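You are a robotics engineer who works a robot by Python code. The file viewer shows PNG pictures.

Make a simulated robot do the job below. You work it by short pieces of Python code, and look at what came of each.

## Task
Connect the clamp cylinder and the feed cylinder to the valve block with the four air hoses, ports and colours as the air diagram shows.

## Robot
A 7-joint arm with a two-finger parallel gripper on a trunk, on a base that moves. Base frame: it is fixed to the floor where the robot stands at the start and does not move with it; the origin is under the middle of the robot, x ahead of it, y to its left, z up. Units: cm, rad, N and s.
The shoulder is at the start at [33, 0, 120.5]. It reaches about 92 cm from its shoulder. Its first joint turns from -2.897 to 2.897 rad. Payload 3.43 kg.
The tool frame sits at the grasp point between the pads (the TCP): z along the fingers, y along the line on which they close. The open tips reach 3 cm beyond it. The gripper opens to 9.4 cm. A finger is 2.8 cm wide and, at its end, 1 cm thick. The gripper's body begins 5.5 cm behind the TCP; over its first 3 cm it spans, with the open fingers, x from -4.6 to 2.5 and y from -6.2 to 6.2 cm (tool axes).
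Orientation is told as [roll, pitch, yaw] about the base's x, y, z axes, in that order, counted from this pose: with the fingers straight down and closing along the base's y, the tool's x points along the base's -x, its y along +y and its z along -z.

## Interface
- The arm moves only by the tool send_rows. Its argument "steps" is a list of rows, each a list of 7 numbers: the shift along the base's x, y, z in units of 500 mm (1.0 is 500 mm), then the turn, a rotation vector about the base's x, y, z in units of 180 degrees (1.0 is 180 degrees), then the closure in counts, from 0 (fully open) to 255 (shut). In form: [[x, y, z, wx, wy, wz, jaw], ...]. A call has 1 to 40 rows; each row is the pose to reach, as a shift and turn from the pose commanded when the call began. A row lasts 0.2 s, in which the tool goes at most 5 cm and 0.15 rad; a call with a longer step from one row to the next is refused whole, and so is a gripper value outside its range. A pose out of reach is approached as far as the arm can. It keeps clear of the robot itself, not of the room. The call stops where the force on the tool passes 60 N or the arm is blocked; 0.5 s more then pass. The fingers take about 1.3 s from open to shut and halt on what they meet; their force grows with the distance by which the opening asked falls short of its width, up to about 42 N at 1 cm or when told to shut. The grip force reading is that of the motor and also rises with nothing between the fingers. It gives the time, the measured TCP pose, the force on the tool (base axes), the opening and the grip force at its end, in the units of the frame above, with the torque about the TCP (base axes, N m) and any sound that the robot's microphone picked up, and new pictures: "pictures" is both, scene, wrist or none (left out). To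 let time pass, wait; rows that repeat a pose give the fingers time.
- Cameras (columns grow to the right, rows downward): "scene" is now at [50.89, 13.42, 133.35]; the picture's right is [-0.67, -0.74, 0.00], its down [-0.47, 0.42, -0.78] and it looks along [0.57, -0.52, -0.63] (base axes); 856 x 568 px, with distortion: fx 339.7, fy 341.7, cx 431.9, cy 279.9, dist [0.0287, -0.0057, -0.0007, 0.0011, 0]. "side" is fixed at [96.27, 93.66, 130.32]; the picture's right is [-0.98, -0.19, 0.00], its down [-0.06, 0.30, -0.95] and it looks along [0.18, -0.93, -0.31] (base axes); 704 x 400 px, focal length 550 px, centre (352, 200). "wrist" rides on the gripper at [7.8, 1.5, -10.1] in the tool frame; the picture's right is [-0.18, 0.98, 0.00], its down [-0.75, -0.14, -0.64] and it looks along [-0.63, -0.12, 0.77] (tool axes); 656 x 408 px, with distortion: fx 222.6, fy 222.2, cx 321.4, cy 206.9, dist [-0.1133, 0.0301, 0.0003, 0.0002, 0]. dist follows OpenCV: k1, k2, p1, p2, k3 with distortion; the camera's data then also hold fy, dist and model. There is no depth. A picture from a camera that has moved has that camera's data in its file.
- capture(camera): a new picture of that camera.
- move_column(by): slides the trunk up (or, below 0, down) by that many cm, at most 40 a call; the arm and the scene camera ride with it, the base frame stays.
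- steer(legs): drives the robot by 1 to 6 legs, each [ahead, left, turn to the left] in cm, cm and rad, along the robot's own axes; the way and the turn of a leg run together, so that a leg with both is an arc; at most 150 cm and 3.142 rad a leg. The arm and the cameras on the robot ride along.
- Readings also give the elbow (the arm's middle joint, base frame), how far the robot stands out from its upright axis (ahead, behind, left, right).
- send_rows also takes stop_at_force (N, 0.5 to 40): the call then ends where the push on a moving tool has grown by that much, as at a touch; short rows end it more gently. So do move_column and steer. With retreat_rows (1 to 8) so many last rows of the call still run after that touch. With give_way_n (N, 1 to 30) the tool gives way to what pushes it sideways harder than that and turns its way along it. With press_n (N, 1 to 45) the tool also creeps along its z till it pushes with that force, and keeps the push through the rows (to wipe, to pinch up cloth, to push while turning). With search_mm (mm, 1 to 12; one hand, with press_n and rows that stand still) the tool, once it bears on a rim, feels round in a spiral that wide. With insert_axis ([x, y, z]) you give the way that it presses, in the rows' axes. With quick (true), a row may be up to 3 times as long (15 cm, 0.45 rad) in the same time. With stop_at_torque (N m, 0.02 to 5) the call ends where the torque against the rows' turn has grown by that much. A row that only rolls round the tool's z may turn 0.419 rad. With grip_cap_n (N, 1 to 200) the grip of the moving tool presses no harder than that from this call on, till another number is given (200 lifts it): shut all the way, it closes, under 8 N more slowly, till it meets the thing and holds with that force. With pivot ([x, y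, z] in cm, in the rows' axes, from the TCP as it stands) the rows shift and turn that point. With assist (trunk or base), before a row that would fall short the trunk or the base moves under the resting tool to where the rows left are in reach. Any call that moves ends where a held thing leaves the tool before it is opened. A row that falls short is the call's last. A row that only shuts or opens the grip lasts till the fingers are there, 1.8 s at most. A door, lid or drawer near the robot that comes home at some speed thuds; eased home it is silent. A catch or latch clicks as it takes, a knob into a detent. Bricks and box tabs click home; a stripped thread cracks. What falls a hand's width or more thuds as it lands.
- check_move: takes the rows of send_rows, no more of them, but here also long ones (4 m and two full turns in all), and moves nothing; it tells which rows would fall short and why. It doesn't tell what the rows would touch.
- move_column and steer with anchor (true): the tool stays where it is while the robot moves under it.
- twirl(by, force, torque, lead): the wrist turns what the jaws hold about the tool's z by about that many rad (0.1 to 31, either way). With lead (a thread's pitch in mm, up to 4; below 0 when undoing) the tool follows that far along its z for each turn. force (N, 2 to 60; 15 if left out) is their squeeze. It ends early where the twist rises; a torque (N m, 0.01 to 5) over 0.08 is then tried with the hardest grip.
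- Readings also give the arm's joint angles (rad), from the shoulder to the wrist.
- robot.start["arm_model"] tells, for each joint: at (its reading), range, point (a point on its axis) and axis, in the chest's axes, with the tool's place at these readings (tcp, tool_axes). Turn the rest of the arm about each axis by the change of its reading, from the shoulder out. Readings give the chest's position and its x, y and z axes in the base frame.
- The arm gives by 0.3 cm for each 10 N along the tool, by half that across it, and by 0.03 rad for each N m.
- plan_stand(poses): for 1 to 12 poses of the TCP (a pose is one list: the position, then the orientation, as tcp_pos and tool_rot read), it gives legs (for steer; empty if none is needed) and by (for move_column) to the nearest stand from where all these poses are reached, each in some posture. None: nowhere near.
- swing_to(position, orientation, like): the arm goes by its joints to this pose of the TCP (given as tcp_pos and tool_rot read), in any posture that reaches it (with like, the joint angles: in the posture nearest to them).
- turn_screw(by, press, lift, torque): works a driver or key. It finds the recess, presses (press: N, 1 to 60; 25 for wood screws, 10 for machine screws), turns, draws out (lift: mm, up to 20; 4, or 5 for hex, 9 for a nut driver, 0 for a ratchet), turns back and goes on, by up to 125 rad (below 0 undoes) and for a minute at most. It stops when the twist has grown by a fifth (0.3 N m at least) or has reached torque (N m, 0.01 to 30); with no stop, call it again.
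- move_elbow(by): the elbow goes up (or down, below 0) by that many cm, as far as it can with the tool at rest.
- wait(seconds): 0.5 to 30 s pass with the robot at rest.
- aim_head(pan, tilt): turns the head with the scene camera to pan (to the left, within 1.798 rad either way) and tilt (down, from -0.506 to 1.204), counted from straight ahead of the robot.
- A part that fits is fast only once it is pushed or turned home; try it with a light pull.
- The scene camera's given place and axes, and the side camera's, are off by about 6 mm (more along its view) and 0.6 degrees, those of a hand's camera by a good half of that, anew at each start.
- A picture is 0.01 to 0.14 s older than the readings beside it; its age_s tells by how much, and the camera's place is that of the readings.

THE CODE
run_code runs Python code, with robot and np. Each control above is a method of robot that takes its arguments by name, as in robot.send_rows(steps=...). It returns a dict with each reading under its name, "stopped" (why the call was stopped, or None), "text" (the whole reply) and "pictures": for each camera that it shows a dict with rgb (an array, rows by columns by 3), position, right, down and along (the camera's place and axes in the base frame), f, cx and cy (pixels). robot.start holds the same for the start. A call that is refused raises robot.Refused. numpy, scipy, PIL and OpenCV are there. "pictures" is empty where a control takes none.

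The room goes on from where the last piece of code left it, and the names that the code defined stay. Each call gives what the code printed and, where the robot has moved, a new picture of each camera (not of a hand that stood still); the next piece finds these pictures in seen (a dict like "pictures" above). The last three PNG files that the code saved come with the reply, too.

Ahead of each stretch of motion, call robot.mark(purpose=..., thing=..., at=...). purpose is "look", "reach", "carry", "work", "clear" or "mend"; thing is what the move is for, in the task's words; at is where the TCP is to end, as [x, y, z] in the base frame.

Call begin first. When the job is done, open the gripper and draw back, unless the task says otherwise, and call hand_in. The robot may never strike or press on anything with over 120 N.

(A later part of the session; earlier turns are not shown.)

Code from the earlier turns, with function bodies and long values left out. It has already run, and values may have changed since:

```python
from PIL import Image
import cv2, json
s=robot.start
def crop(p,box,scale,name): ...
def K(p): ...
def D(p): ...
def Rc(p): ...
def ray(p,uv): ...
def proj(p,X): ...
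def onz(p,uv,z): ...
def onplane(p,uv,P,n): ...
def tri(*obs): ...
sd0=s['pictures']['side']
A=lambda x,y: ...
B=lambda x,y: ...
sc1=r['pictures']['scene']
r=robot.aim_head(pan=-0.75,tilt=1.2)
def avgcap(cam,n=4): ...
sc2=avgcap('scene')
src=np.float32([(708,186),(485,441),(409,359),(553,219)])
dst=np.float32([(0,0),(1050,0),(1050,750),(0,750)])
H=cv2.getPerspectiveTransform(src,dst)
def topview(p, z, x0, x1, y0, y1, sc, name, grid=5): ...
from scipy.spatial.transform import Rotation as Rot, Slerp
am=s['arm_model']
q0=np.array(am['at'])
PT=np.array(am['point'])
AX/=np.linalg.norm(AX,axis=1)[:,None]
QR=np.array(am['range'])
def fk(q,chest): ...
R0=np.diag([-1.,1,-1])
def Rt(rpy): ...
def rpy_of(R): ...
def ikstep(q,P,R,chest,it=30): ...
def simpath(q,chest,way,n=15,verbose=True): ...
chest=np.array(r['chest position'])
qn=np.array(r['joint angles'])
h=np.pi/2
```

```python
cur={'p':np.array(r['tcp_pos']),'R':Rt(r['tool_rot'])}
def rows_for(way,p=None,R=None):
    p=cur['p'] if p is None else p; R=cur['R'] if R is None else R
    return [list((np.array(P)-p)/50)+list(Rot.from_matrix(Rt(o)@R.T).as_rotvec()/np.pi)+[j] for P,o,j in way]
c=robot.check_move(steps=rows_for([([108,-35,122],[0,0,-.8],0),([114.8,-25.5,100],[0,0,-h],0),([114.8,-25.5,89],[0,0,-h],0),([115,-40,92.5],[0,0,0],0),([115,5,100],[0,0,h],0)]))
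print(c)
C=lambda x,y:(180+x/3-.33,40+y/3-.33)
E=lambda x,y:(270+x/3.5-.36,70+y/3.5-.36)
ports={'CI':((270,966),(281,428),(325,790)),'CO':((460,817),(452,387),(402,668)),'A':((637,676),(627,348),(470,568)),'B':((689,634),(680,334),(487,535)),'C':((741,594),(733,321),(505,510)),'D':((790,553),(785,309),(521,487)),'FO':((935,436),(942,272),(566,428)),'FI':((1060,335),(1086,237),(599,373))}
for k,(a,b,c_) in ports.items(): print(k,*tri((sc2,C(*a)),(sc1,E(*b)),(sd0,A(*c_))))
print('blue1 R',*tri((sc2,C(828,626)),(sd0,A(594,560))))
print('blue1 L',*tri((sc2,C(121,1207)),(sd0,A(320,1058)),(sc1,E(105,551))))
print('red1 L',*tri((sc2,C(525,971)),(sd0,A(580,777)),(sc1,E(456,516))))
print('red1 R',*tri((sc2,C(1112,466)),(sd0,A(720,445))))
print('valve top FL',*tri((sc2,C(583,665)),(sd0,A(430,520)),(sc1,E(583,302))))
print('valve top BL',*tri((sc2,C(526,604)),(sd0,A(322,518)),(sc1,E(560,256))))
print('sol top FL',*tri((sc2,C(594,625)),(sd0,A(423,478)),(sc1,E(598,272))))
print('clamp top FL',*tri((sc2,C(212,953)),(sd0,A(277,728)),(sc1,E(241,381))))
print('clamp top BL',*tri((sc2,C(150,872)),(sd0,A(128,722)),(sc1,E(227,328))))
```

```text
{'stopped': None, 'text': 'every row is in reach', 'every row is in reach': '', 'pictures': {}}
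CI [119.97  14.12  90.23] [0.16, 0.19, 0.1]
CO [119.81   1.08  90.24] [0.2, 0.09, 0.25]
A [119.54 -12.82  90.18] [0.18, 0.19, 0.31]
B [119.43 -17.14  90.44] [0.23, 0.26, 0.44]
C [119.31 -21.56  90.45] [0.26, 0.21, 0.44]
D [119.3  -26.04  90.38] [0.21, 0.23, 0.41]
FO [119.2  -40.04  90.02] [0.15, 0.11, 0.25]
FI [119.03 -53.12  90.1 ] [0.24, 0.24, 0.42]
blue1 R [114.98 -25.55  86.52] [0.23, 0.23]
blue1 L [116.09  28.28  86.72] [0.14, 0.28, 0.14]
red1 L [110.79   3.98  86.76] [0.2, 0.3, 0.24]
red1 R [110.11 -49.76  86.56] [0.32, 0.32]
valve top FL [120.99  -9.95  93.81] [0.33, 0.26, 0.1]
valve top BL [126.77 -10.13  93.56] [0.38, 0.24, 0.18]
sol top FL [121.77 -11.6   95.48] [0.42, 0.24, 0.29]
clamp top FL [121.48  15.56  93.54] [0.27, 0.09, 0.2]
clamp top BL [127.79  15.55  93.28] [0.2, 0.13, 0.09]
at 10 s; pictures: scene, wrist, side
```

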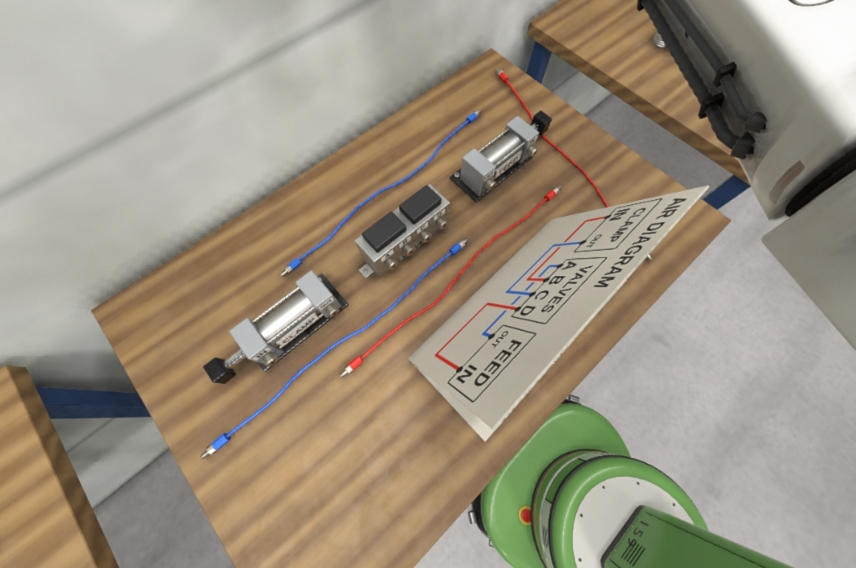

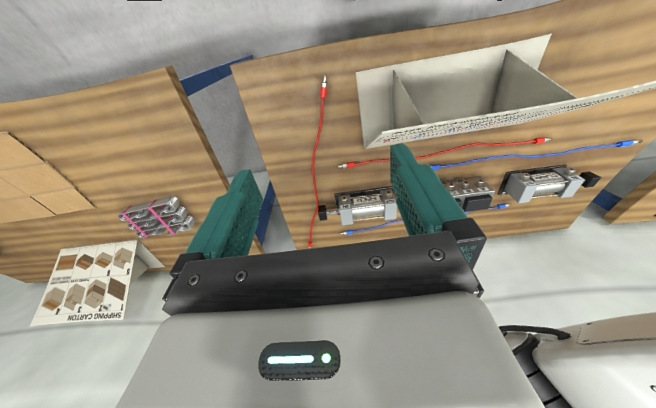

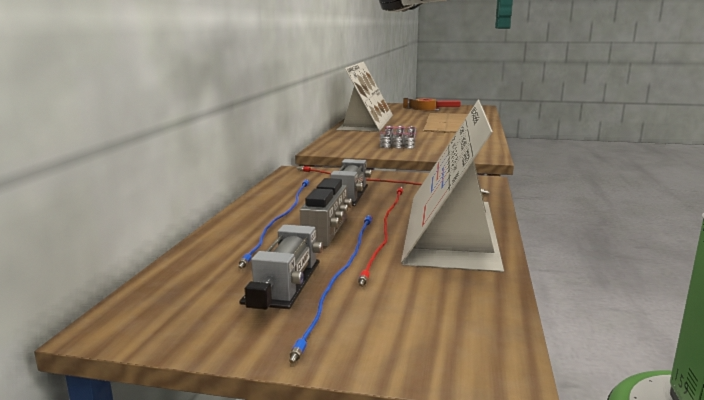

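```python
from scipy.interpolate import PchipInterpolator
cur={'p':np.array(r['tcp_pos']),'o':np.array([0,0,0.001]),'j':0,'r':r}
cur['R']=Rt(cur['o'])
LOG=[]
def J(w): return float(np.clip(255*(1-w/9.4),0,255))
def ori(yaw,lean=(0,0),dip=0):
    # lean: top of the hand shifts toward (x,y) by these angles; dip: plug tip pitched down
    R=Rot.from_rotvec([-lean[1],lean[0],0]).as_matrix()@Rot.from_euler('ZY',[yaw,dip]).as_matrix()
    return Rot.from_matrix(R).as_euler('xyz')
def plan(way,v=3.6,w=.13,p=None,o=None,minrows=2):
    p=cur['p'] if p is None else np.array(p,float); o=cur['o'] if o is None else np.array(o,float)
    W=[np.r_[p,o]]
    for P,O in way:
        O=np.array(O,float); O[2]+=2*np.pi*np.round((W[-1][5]-O[2])/(2*np.pi)); W.append(np.r_[P,O])
    W=np.array(W,float)
    cost=lambda d:np.maximum(np.linalg.norm(d[:,:3],axis=1)/v,np.linalg.norm(d[:,3:],axis=1)/w)+1e-6
    t=np.r_[0,np.cumsum(cost(np.diff(W,axis=0)))]
    Dn=PchipInterpolator(t,W)(np.linspace(0,t[-1],600))
    sa=np.r_[0,np.cumsum(cost(np.diff(Dn,axis=0)))]; L=sa[-1]
    n=max(minrows,int(np.ceil(L)))
    while True:
        k=np.arange(n); sp=np.minimum(1,np.minimum((k+1)/2.6,(n-k)/3.0))
        if sp.sum()>=L: break
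        n+=1
    u=np.cumsum(sp)/sp.sum()*L
    return np.array([[np.interp(x,sa,Dn[:,i]) for i in range(6)] for x in u])
def torows(T,jaws):
    return [[float(x) for x in list((t[:3]-cur['p'])/50)+list(Rot.from_matrix(Rt(t[3:])@cur['R'].T).as_rotvec()/np.pi)+[j]] for t,j in zip(T,jaws)]
def setcur(p,o): cur['p']=np.array(p,float);cur['o']=np.array(o,float);cur['R']=Rt(o)
def show(r):
    print('stopped',r['stopped'],'| tcp',r['tcp_pos'],r['tool_rot'],'F',r['ft_force'],'T',r['wrist_torque'],'w',r['gripper_width'],'g',r['grip_force'],'\n  elbow',r['elbow'],'q',r['joint angles'],'chest',r['chest position'])
    std=('stopped','text','time_s','tcp_pos','tool_rot','ft_force','wrist_torque','gripper_width','grip_force','joint angles','elbow','trunk travel left (down, up)','robot x, y, heading','stands out','chest position','chest axes','head pan, tilt','pictures')
    ex={k:v for k,v in r.items() if k not in std}
    if ex: print('  ',ex)
def send(T,jaws,**kw):
    if np.isscalar(jaws): jaws=[jaws]*len(T)
    r=robot.send_rows(steps=torows(T,jaws),**kw); cur['r']=r; cur['j']=jaws[-1]
    if r['stopped'] or 'press_n' in kw or 'give_way_n' in kw: setcur(r['tcp_pos'],r['tool_rot'])
    else: setcur(T[-1][:3],T[-1][3:])
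    show(r); return r
def go(way,jaw=None,v=3.6,w=.13,jaw_from=0.,**kw):
    T=plan(way,v,w); jaw=cur['j'] if jaw is None else jaw
    jaws=[jaw if i>=jaw_from*len(T) else cur['j'] for i in range(len(T))]
    return send(T,jaws,**kw)
CARD=np.array([[105.06+(90.06-105.06)*a+1.0*b, -4-42.2*b, 85.8+26.4*a] for a in np.linspace(0,1,16) for b in np.linspace(0,1,22)])
def segd(a,b,P):
    d=b-a;t=np.clip((P-a)@d/(d@d),0,1);return np.linalg.norm(P-a-np.outer(t,d),axis=1).min()
def sim(T,q=None):
    q=np.array(cur['r']['joint angles']) if q is None else q; ch=np.array(cur['r']['chest position']); m=np.full(5,99.);we=0
    for t in T:
        R=Rt(t[3:]);q,e=ikstep(q,t[:3],R,ch);we=max(we,e);p,_,pts,_=fk(q,ch)
        cam=p+R@[7.8,1.5,-11.5]
        m=np.minimum(m,[segd(pts[1],pts[3],CARD),segd(pts[3],pts[5],CARD),segd(pts[5],p+R@[0,0,-6],CARD),segd(p+R@[0,0,-6],p+R@[0,0,3],CARD),np.linalg.norm(CARD-cam,axis=1).min()])
    print('rows',len(T),'dist to card upper/fore/hand/finger/cam',m,'elbow',pts[3],'q',q,'err %.3f'%we); return q
def snap(tag,cams=('wrist','side','scene'),n=3):
    d={c:avgcap(c,n) for c in cams}; d['r']=cur['r']; d['tag']=tag; LOG.append(d); return d
way=[([103,-38,123],ori(-.75)),([113.2,-25.5,103],ori(-h,(-.1,0)))]
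sim(plan(way))
robot.mark(purpose="reach",thing="blue air hose, first plug",at=[114.8,-25.5,89])
go(way,jaw=J(3.5))
d=snap('above blue1R')
```

```text
rows 16 dist to card upper/fore/hand/finger/cam [19.22 20.45 17.56 13.77 21.33] elbow [104.44   6.9  124.94] q [-0.85  1.15  1.79  2.08 -1.01 -1.56  0.3 ] err 0.000
stopped None | tcp [113.27, -25.45, 102.92] [0.097, 0.0, -1.575] F [0.7, 0.1, -0.1] T [0.02, 0.0, -0.02] w 3.51 g 0.0 
  elbow [107.96, 6.38, 131.27] q [-0.763, 1.353, 1.915, 2.068, -1.11, -1.365, 0.178] chest [79.48, -15.91, 140.7]
   {"joints allow a turn about the tool's z of": [3.142, -3.665]}
at 14 s; pictures: scene, wrist, side
```

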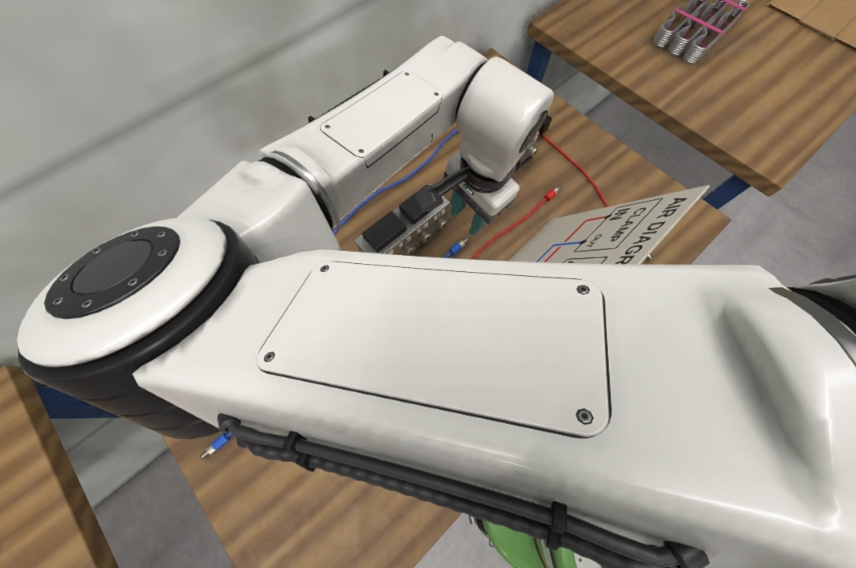

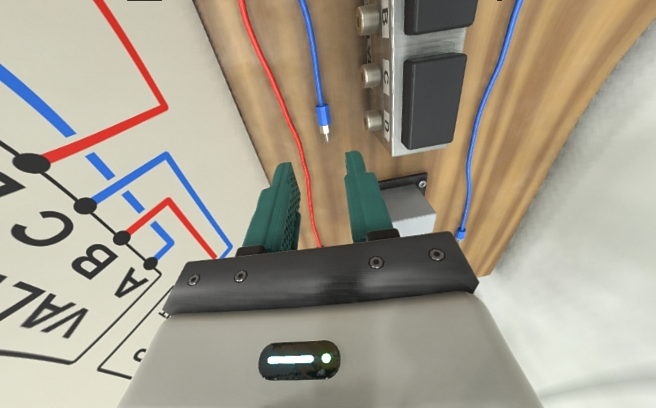

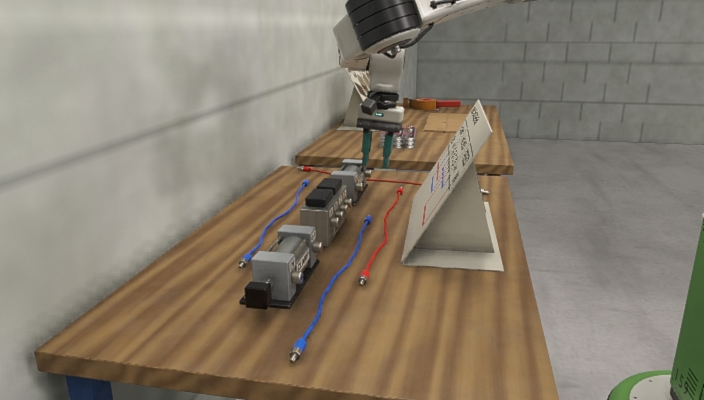

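```python
def zoom(p,c,half,scale,name=None,marks=(),step=10):
    hx,hy=(half,half) if np.isscalar(half) else half
    x0,y0=int(round(c[0]-hx)),int(round(c[1]-hy))
    M=np.float32([[1/scale,0,x0],[0,1/scale,y0]])
    im=cv2.warpAffine(p['rgb'],M,(int(2*hx*scale),int(2*hy*scale)),flags=cv2.INTER_CUBIC|cv2.WARP_INVERSE_MAP)
    for u in range(x0//step*step+step,x0+2*hx,step):
        X=int((u-x0)*scale);cv2.line(im,(X,0),(X,8),(255,255,0),1);cv2.putText(im,str(u),(X-12,20),0,.4,(255,255,0),1)
    for v in range(y0//step*step+step,y0+2*hy,step):
        Y=int((v-y0)*scale);cv2.line(im,(0,Y),(8,Y),(255,255,0),1);cv2.putText(im,str(v),(10,Y+4),0,.4,(255,255,0),1)
    for m in marks:
        m=np.atleast_2d(m)
        for uv in m: cv2.circle(im,(int(round((uv[0]-x0)*scale)),int(round((uv[1]-y0)*scale))),2,(0,255,0),-1)
    if name: Image.fromarray(im).save(name)
    print('zoom origin',x0,y0,'scale',scale)
    return im
def tool2base(v,r=None):
    r=r or cur['r']; return np.array(r['tcp_pos'])+np.atleast_2d(v)@Rt(r['tool_rot']).T
w=d['wrist']
tips=[[x,y,3] for x in(-1.4,1.4) for y in(-1.75,1.75,-2.75,2.75)]
zoom(w,(330,110),(90,110),5,'a.png',[proj(w,tool2base(tips)),proj(w,[[114.98,-25.55,86.52],[119.3,-26.04,90.38],[119.31,-21.56,90.45]])])
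zoom(d['side'],(380,150),(70,70),7,'b.png',[proj(d['side'],tool2base(tips))])
zoom(d['scene'],(470,200),(70,70),7,'c.png',[proj(d['scene'],tool2base(tips))]);
```

```text
zoom origin 240 0 scale 5
zoom origin 310 80 scale 7
zoom origin 400 130 scale 7
at 14 s; pictures: a.png, b.png, c.png
```

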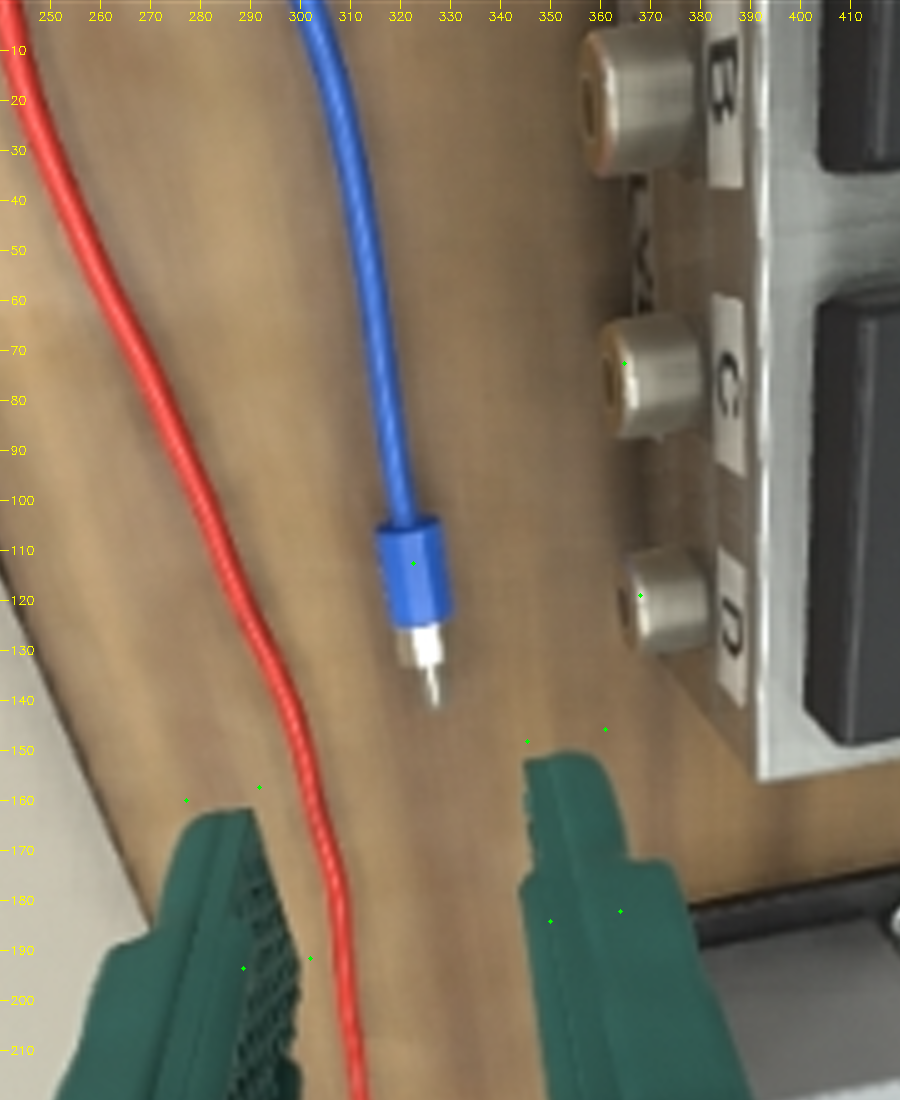

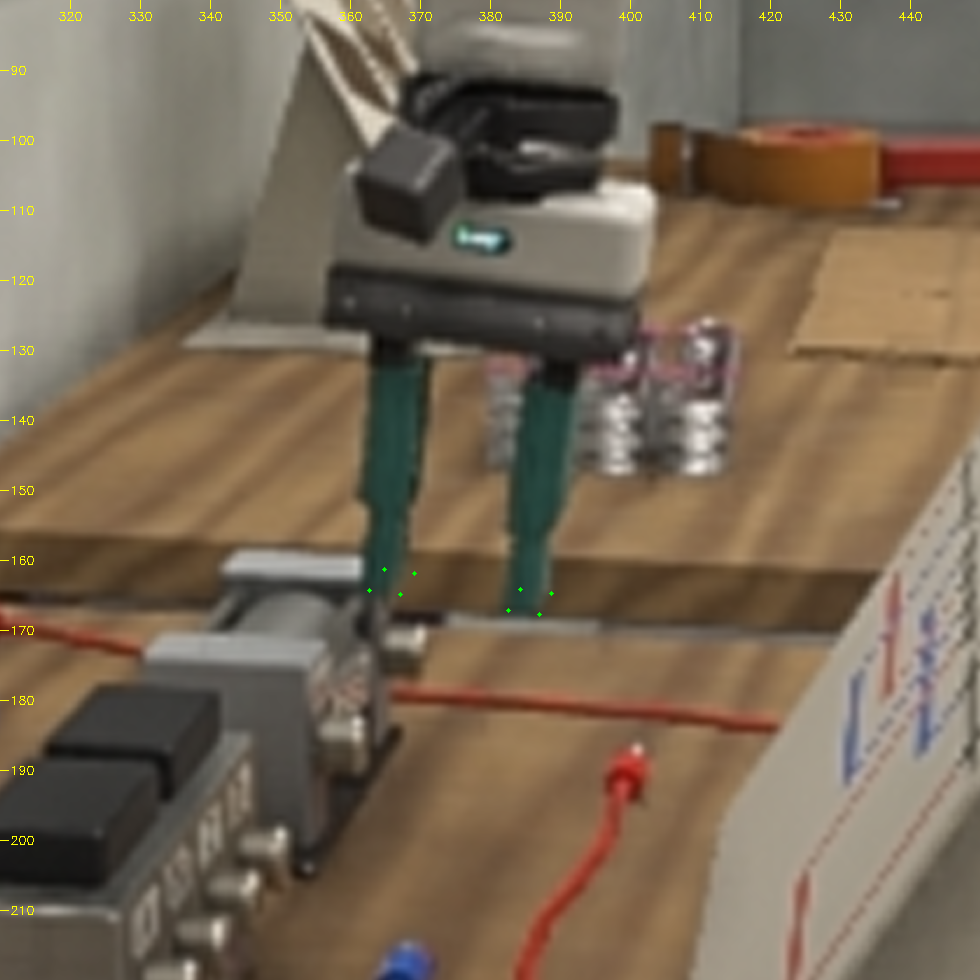

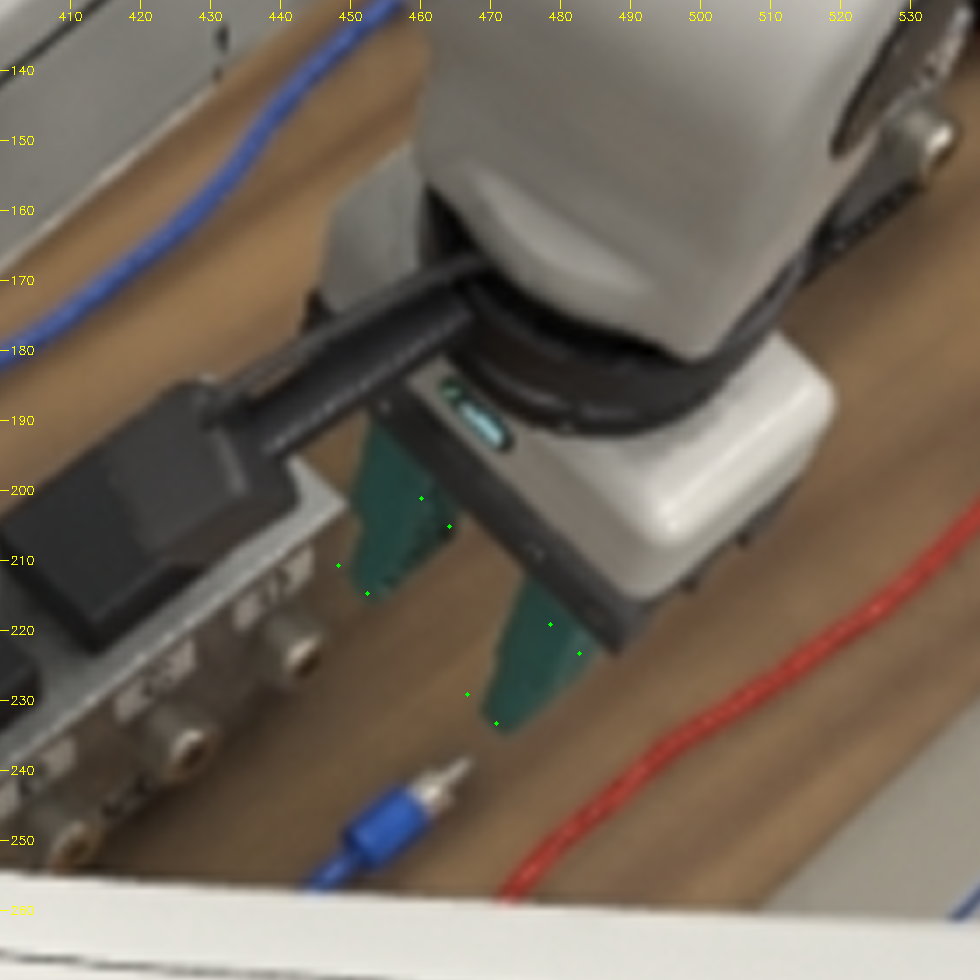

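```python
a=onz(w,(321.3+1,104-3.5),86.55);b=onz(w,(327+1,141-3.5),86.55);c_=onz(w,(322.6+1,114.5-3.5),86.55);print(a,b,c_,np.arctan2(*(b-a)[1::-1]),np.linalg.norm(b-a))
yaw=float(np.arctan2(*(b-a)[1::-1]))
go([([114.9,-25.4,95],ori(yaw)),([115.0,-25.4,90.7],ori(yaw))],v=3)
d=snap('pre-grasp blue1R');w=d['wrist']
zoom(w,(325,150),(80,80),6,'a.png',[proj(w,tool2base(tips))]);
zoom(d['side'],(370,200),(50,50),9,'b.png',[proj(d['side'],tool2base(tips))]);
```

```text
[115.19 -24.19  86.55] [115.07 -28.7   86.55] [115.12 -25.38  86.55] -1.5970992187975848 4.506176228279899
stopped None | tcp [114.83, -25.5, 90.77] [0.003, 0.003, -1.6] F [0.1, 0.1, 0.1] T [-0.02, 0.04, 0.03] w 3.51 g 0.2 
  elbow [107.09, 3.66, 124.71] q [-0.716, 1.169, 2.047, 1.721, -1.065, -1.206, 0.396] chest [79.56, -15.84, 140.87]
   {"joints allow a turn about the tool's z of": [2.793, -5.585]}
zoom origin 245 70 scale 6
zoom origin 320 150 scale 9
at 16 s; pictures: scene, wrist, side, a.png, b.png
```

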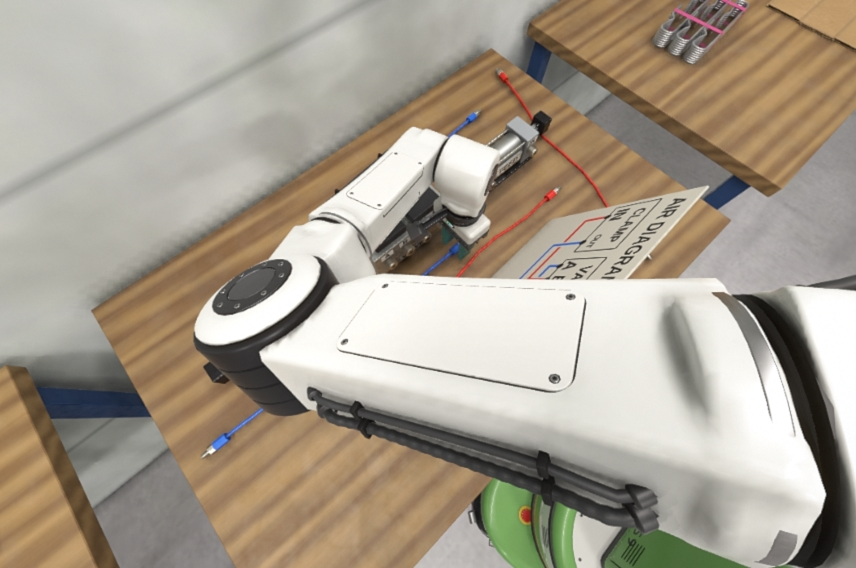

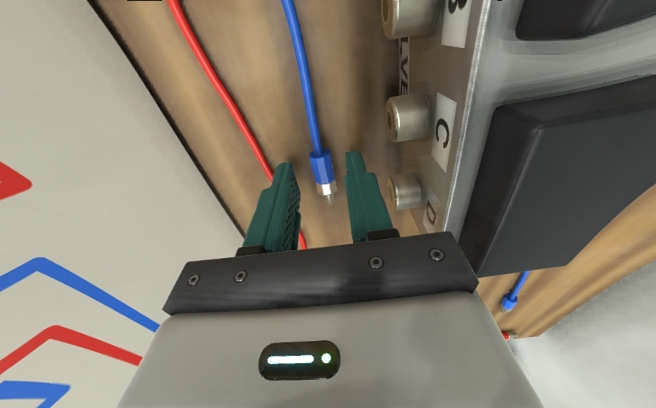

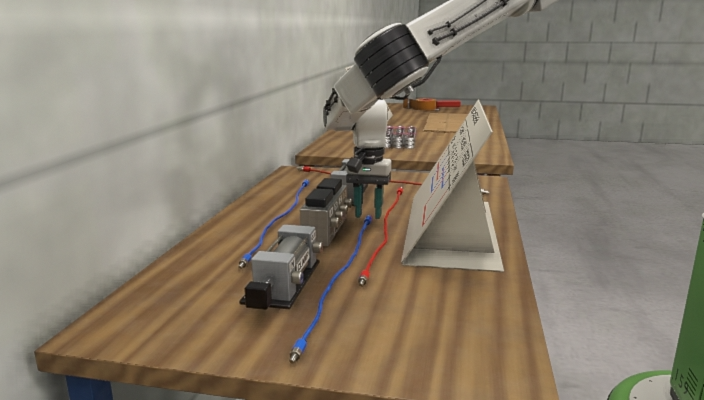

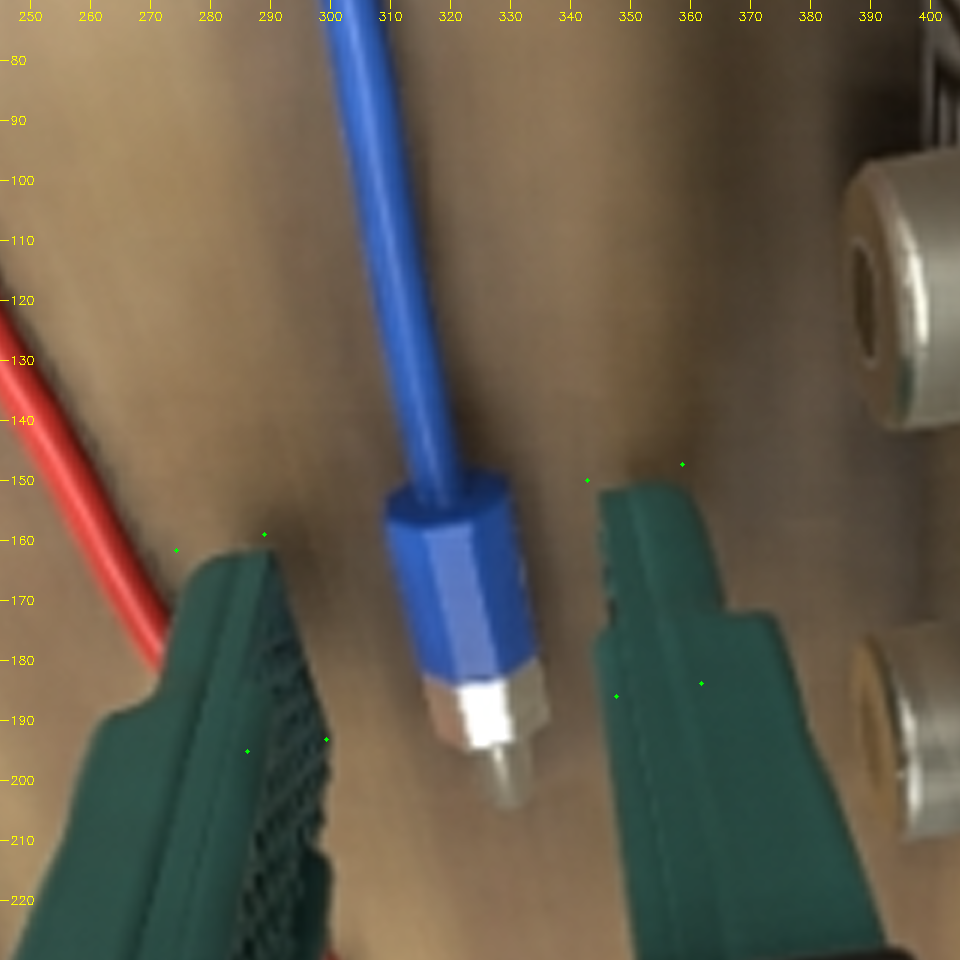

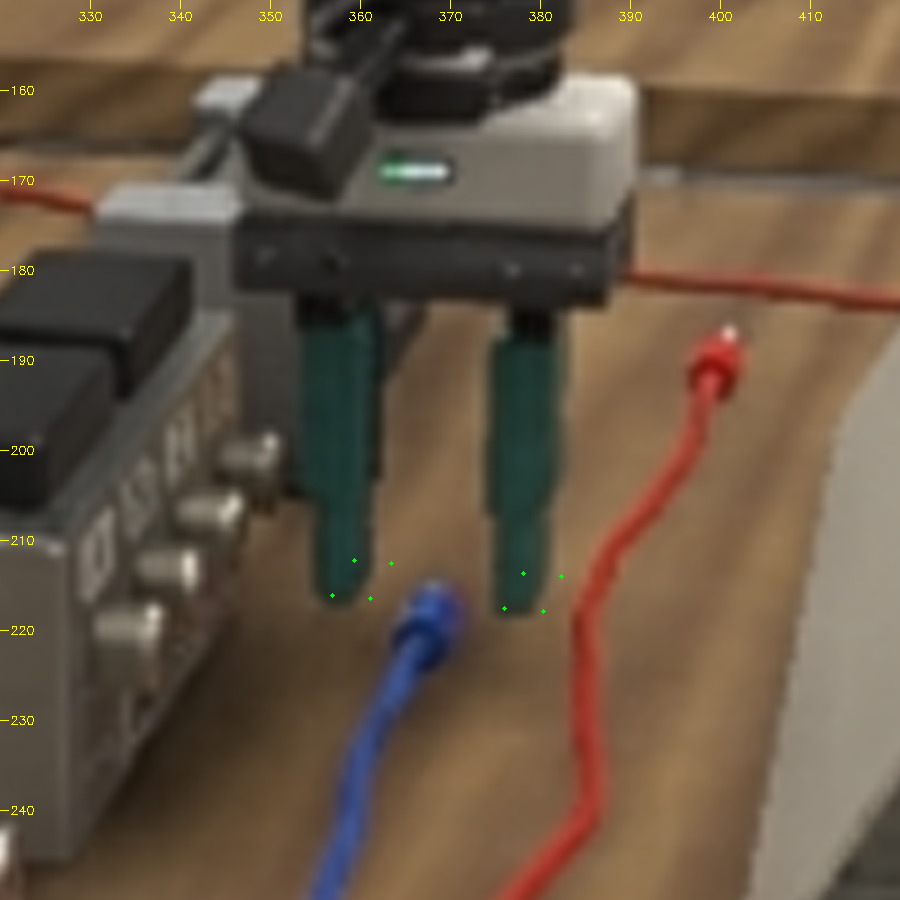

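```python
c=robot.capture(camera='wrist');print(c['text']);print(c.keys())
for P,rr in [(s['pictures']['wrist'],s),(LOG[0]['wrist'],LOG[0]['r']),(LOG[1]['wrist'],LOG[1]['r'])]:
    R=Rt(rr['tool_rot']);print(R.T@(P['position']-rr['tcp_pos']),np.round(Rc(P)@R,4).ravel().tolist())
w0,w1=LOG[0]['wrist'],LOG[1]['wrist']
print('back',*tri((w0,(321.5,105)),(w1,(319.5,153))))
print('top facet front',*tri((w0,(324.8,125)),(w1,(325,183.5))))
print('collar front',*tri((w0,(325.6,132.8)),(w1,(326.6,194.3))))
print('tip',*tri((w0,(326.8,141)),(w1,(330,203.5))))
print('C',*tri((w0,(361.6,75.5)),(w1,(389.3,121))))
print('D',*tri((w0,(364.6,121)),(w1,(390.3,192.5))))
```

```text
taken
dict_keys(['stopped', 'text', 'taken', 'pictures'])
[  7.96   1.3  -10.05] [-0.1839, 0.9829, -0.0007, -0.7542, -0.1415, -0.6413, -0.6305, -0.1173, 0.7673]
[  7.7    1.33 -10.1 ] [-0.1816, 0.9834, -0.0029, -0.7536, -0.141, -0.6421, -0.6318, -0.1144, 0.7666]
[ 7.7   1.55 -9.94] [-0.1814, 0.9834, 0.0002, -0.754, -0.1389, -0.642, -0.6313, -0.1167, 0.7667]
back [115.01 -24.68  86.45] [0.01, 0.01]
top facet front [114.94 -26.87  87.06] [0.0, 0.0]
collar front [114.87 -27.81  87.13] [0.01, 0.01]
tip [114.87 -29.06  86.72] [0.04, 0.04]
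C [118.89 -21.68  90.84] [0.01, 0.01]
D [118.97 -26.24  90.2 ] [0.0, 0.0]
at 16 s; pictures: none, as the robot has not moved
```

```python
T=np.array([np.r_[115.0,-25.45,z,ori(yaw)] for z in (90.25,89.8,89.45,89.2,89.0)])
r=send(T,cur['j'],stop_at_force=3)
if not r['stopped']:
    r=send(np.array([np.r_[cur['p'],cur['o']]]),255)
d=snap('grasp blue1R');w=d['wrist']
zoom(w,(325,170),(60,60),8,'a.png');
zoom(d['side'],(370,210),(40,40),10,'b.png');
```

```text
stopped None | tcp [114.96, -25.61, 88.97] [0.003, 0.003, -1.6] F [0.2, 0.4, 1.9] T [0.02, 0.05, 0.01] w 3.51 g 0.0 
  elbow [106.71, 2.84, 123.85] q [-0.707, 1.141, 2.061, 1.679, -1.047, -1.183, 0.412] chest [79.56, -15.84, 140.87]
   {"joints allow a turn about the tool's z of": [2.793, -5.585]}
stopped None | tcp [114.97, -25.6, 88.96] [0.001, 0.003, -1.6] F [-0.6, -0.7, 1.2] T [-0.04, 0.05, -0.02] w 1.35 g 42.1 
  elbow [106.71, 2.84, 123.85] q [-0.707, 1.141, 2.061, 1.679, -1.049, -1.183, 0.414] chest [79.56, -15.84, 140.86]
   {'mean force': [-0.12, 0.22, 1.07], "joints allow a turn about the tool's z of": [2.793, -5.585]}
zoom origin 265 110 scale 8
zoom origin 330 170 scale 10
at 18 s; pictures: scene, wrist, side, a.png, b.png
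```

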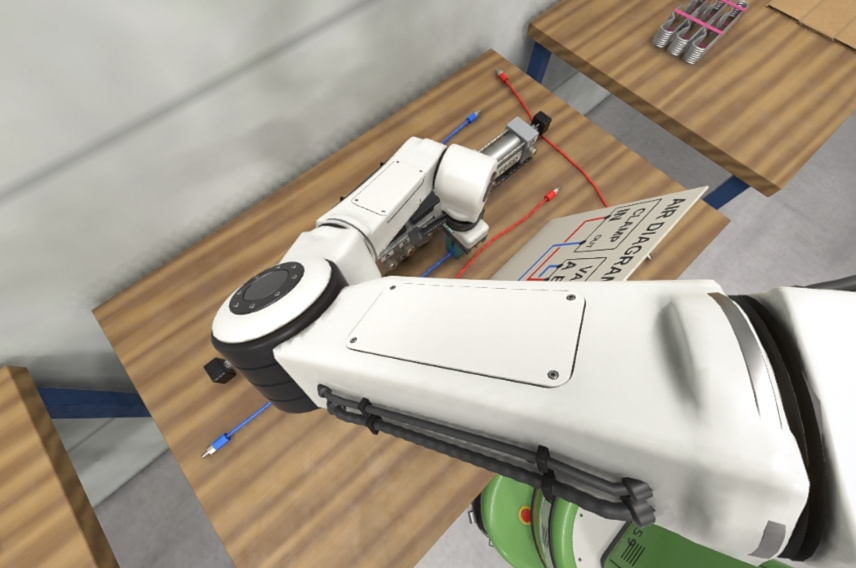

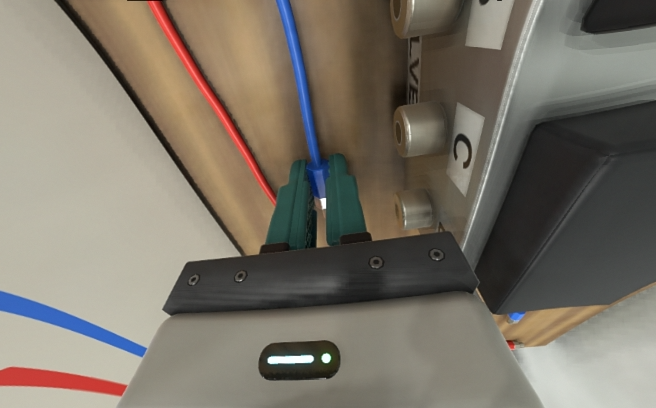

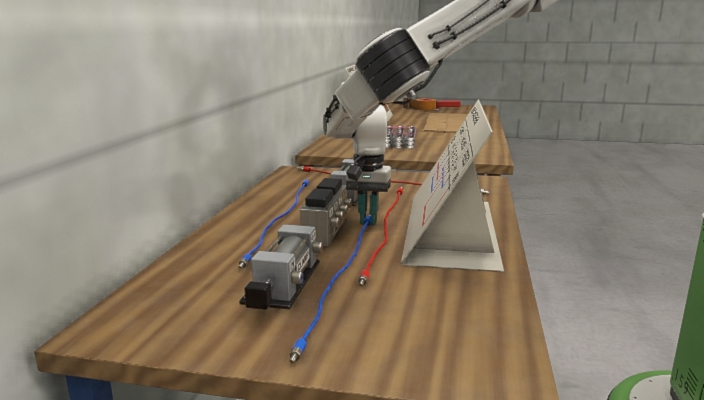

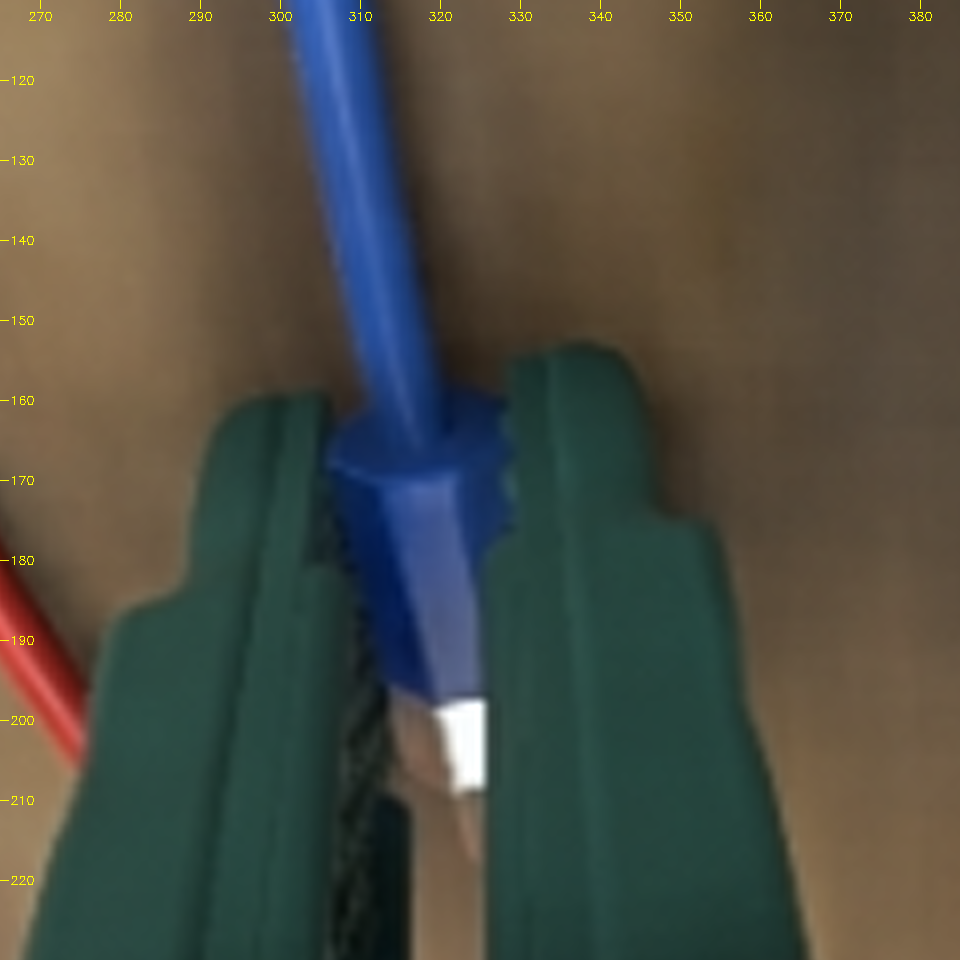

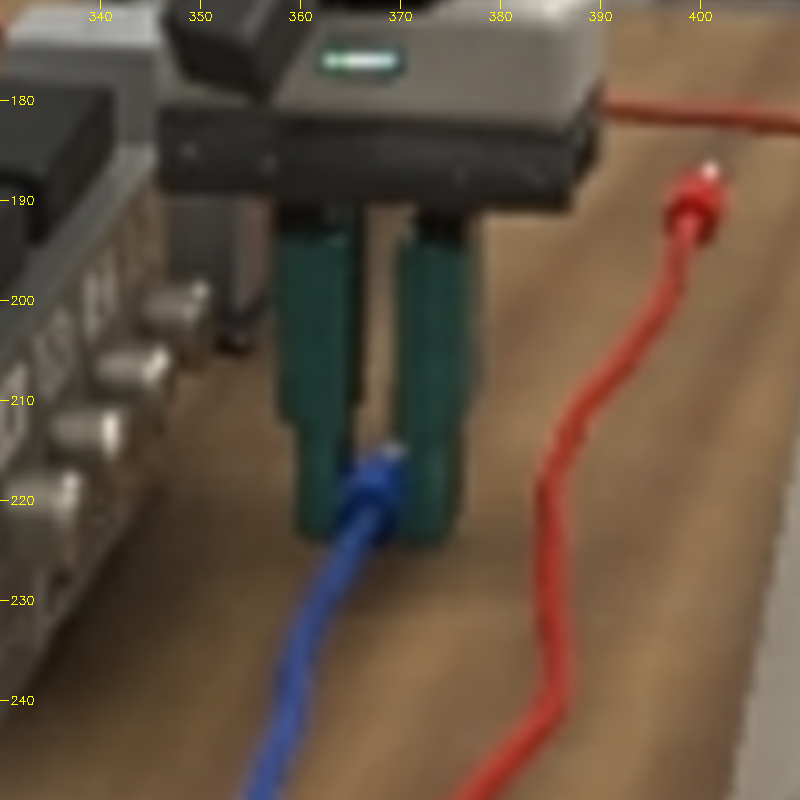

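```python
# nominal hand camera in the tool frame
CT=np.array([7.79,1.45,-10.07]); RT=np.array([[-0.1823,0.9832,-0.001],[-0.754,-0.1405,-0.6418],[-0.6312,-0.1161,0.7669]])
U_,_,V_=np.linalg.svd(RT);RT=U_@V_
def toolcam(p):
    q=dict(p);q.update(position=CT,right=RT[0],down=RT[1],along=RT[2]);return q
tc=toolcam(w)
print('back',onz(tc,(317.3,163.7),2.28),'top back',onz(tc,(317.5,169.8),1.56),'top front',onz(tc,(324,197.7),1.56),'collar',onz(tc,(326,208.7),1.62))
PY=-0.014
robot.mark(purpose="carry",thing="blue air hose, first plug, to FEED OUT",at=[117,-40,92.6])
way=[([114.7,-26.8,91.8],ori(-1.5)),([113.2,-34.5,93.4],ori(-.75)),([114.3,-39.2,92.6],ori(PY))]
sim(plan(way,v=2.5))
go(way,v=2.5)
d=snap('pre FO');w=d['wrist']
zoom(w,(325,200),(60,60),8,'a.png');
zoom(d['side'],(368,186),(30,30),14,'b.png');
```

```text
back [ 1.14 -0.03  2.28] top back [ 1.12 -0.01  1.56] top front [-1.03  0.    1.56] collar [-2.05 -0.04  1.62]
rows 15 dist to card upper/fore/hand/finger/cam [13.15 15.1  13.1   8.74  9.64] elbow [105.56  -7.26 115.58] q [-0.46  0.83  1.62  1.63 -0.82 -1.57 -1.18] err 0.000
stopped None | tcp [114.27, -39.35, 92.59] [0.0, 0.003, -0.015] F [0.0, -0.2, -0.5] T [0.05, -0.02, -0.02] w 1.35 g 42.3 
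  elbow [105.72, -7.2, 115.63] q [-0.452, 0.831, 1.621, 1.63, -0.831, -1.573, -1.18] chest [79.54, -15.98, 140.72]
   {"joints allow a turn about the tool's z of": [4.538, -2.269]}
zoom origin 265 140 scale 8
zoom origin 338 156 scale 14
at 22 s; pictures: scene, wrist, side, a.png, b.png
```

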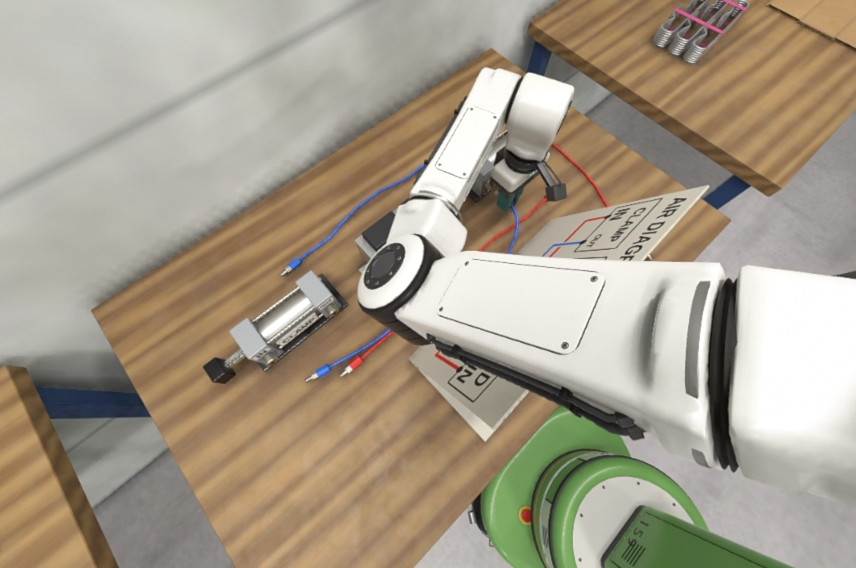

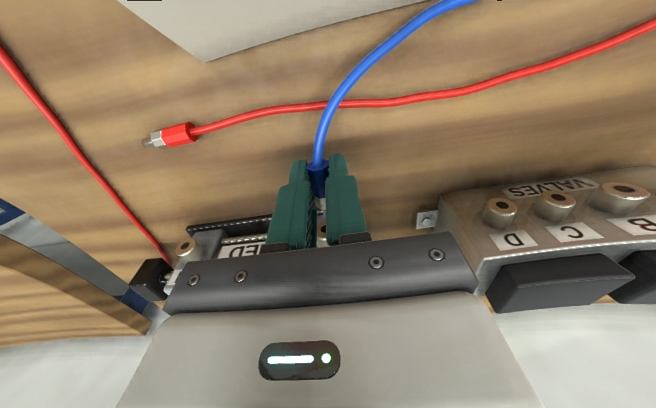

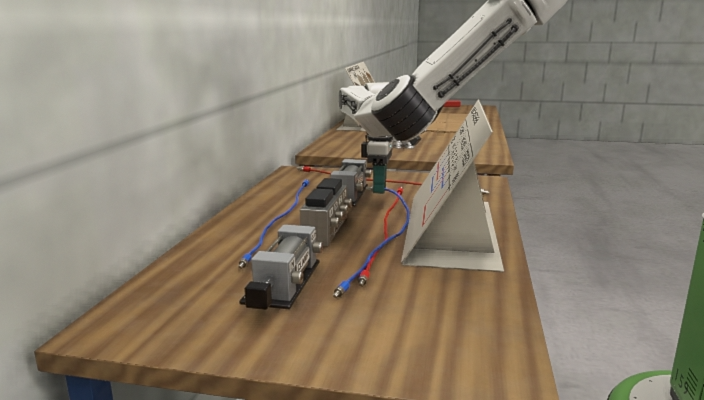

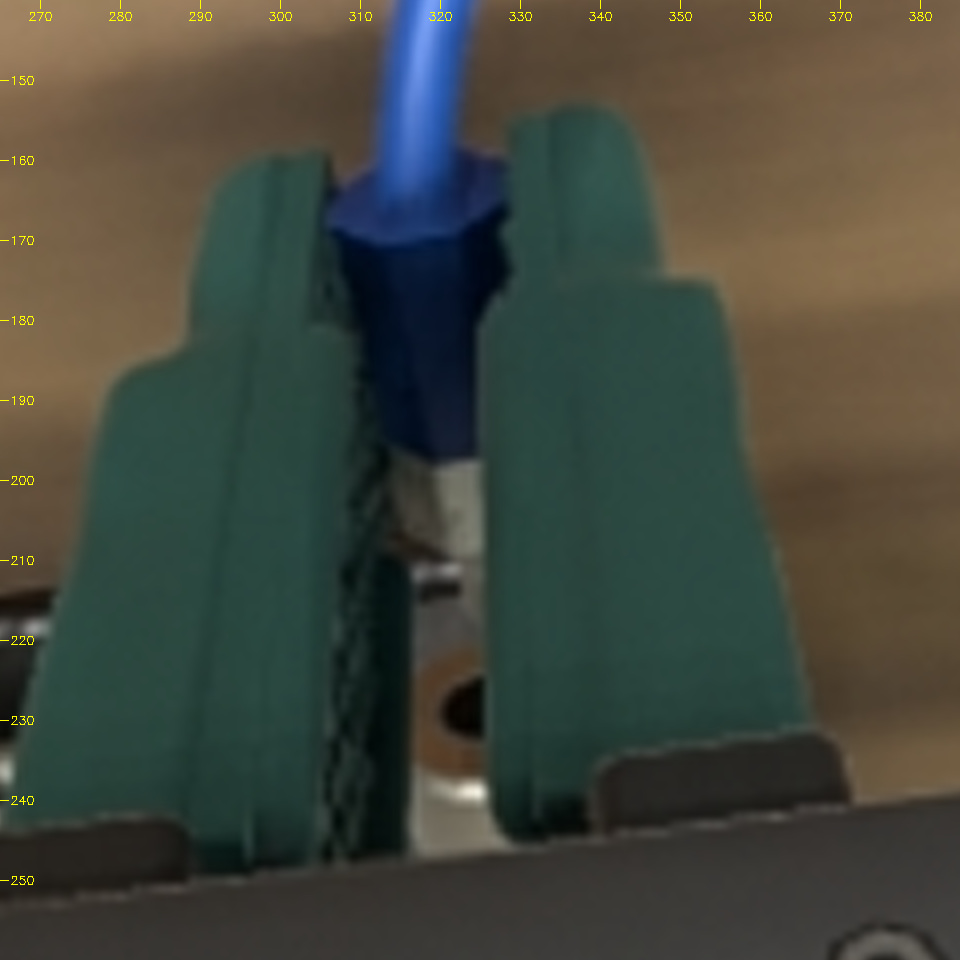

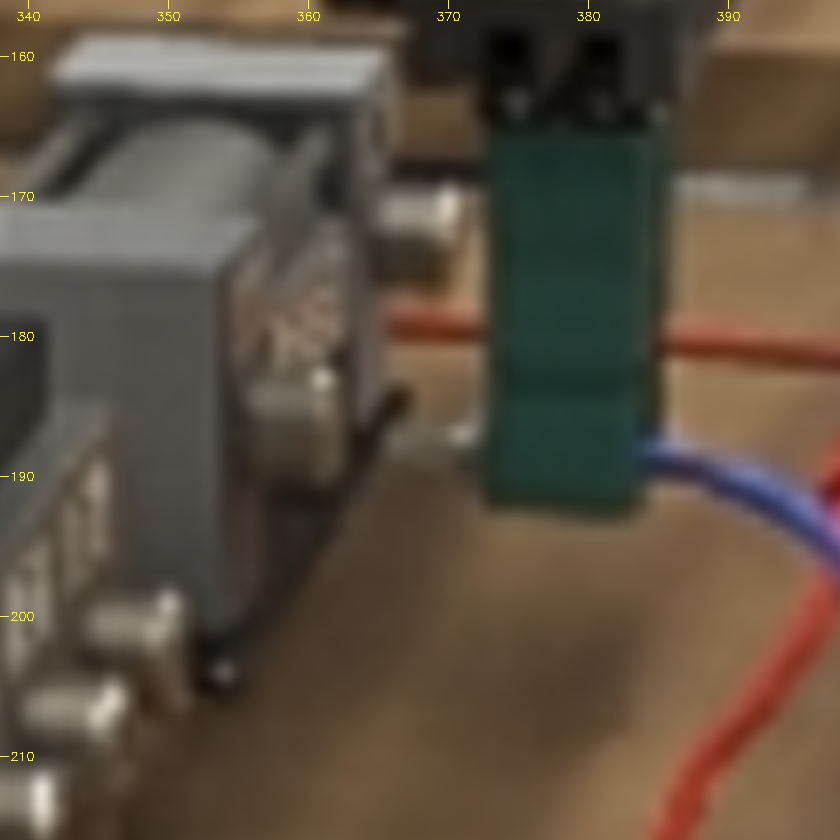

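```python
zoom(w,(565,205),(90,35),8,'a.png')
zoom(w,(185,248),(25,20),14,'b.png')
tc=toolcam(w)
print('FO hole tool',onz(tc,(325.5,228.3),2.28))
for k,p in LOG[-1].items():
    if k=='wrist': print(p['position'], tool2base(CT))
```

```text
zoom origin 475 170 scale 8
zoom origin 160 228 scale 14
FO hole tool [-4.6  -0.5   2.28]
[106.38 -37.85 102.69] [[106.53 -37.78 102.68]]
at 22 s; pictures: a.png, b.png
```

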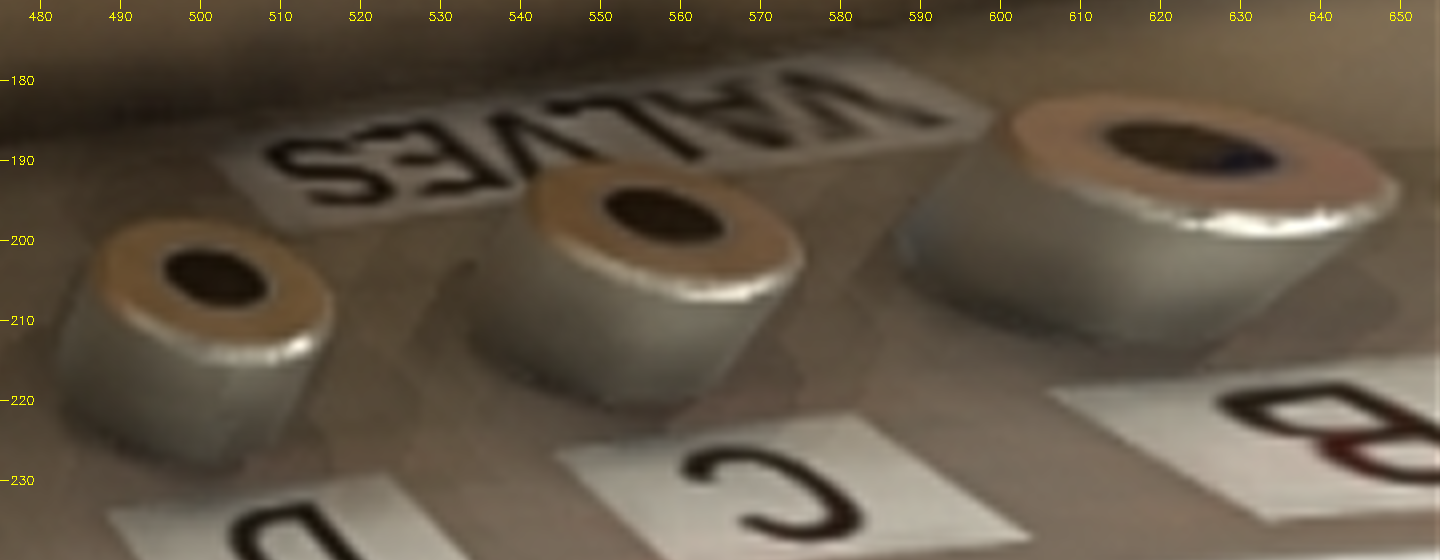

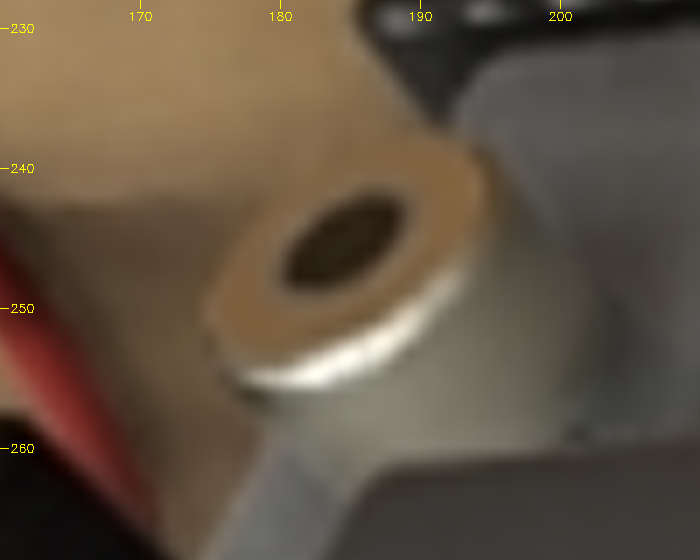

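```python
ims=[zoom(LOG[0]['wrist'],(368,75),(20,70),7),zoom(LOG[1]['wrist'],(396,140),(25,70),7),zoom(LOG[2]['wrist'],(403,160),(25,70),7)]
Image.fromarray(np.hstack(ims)).save('a.png')
```

```text
zoom origin 348 5 scale 7
zoom origin 371 70 scale 7
zoom origin 378 90 scale 7
at 22 s; pictures: a.png
```

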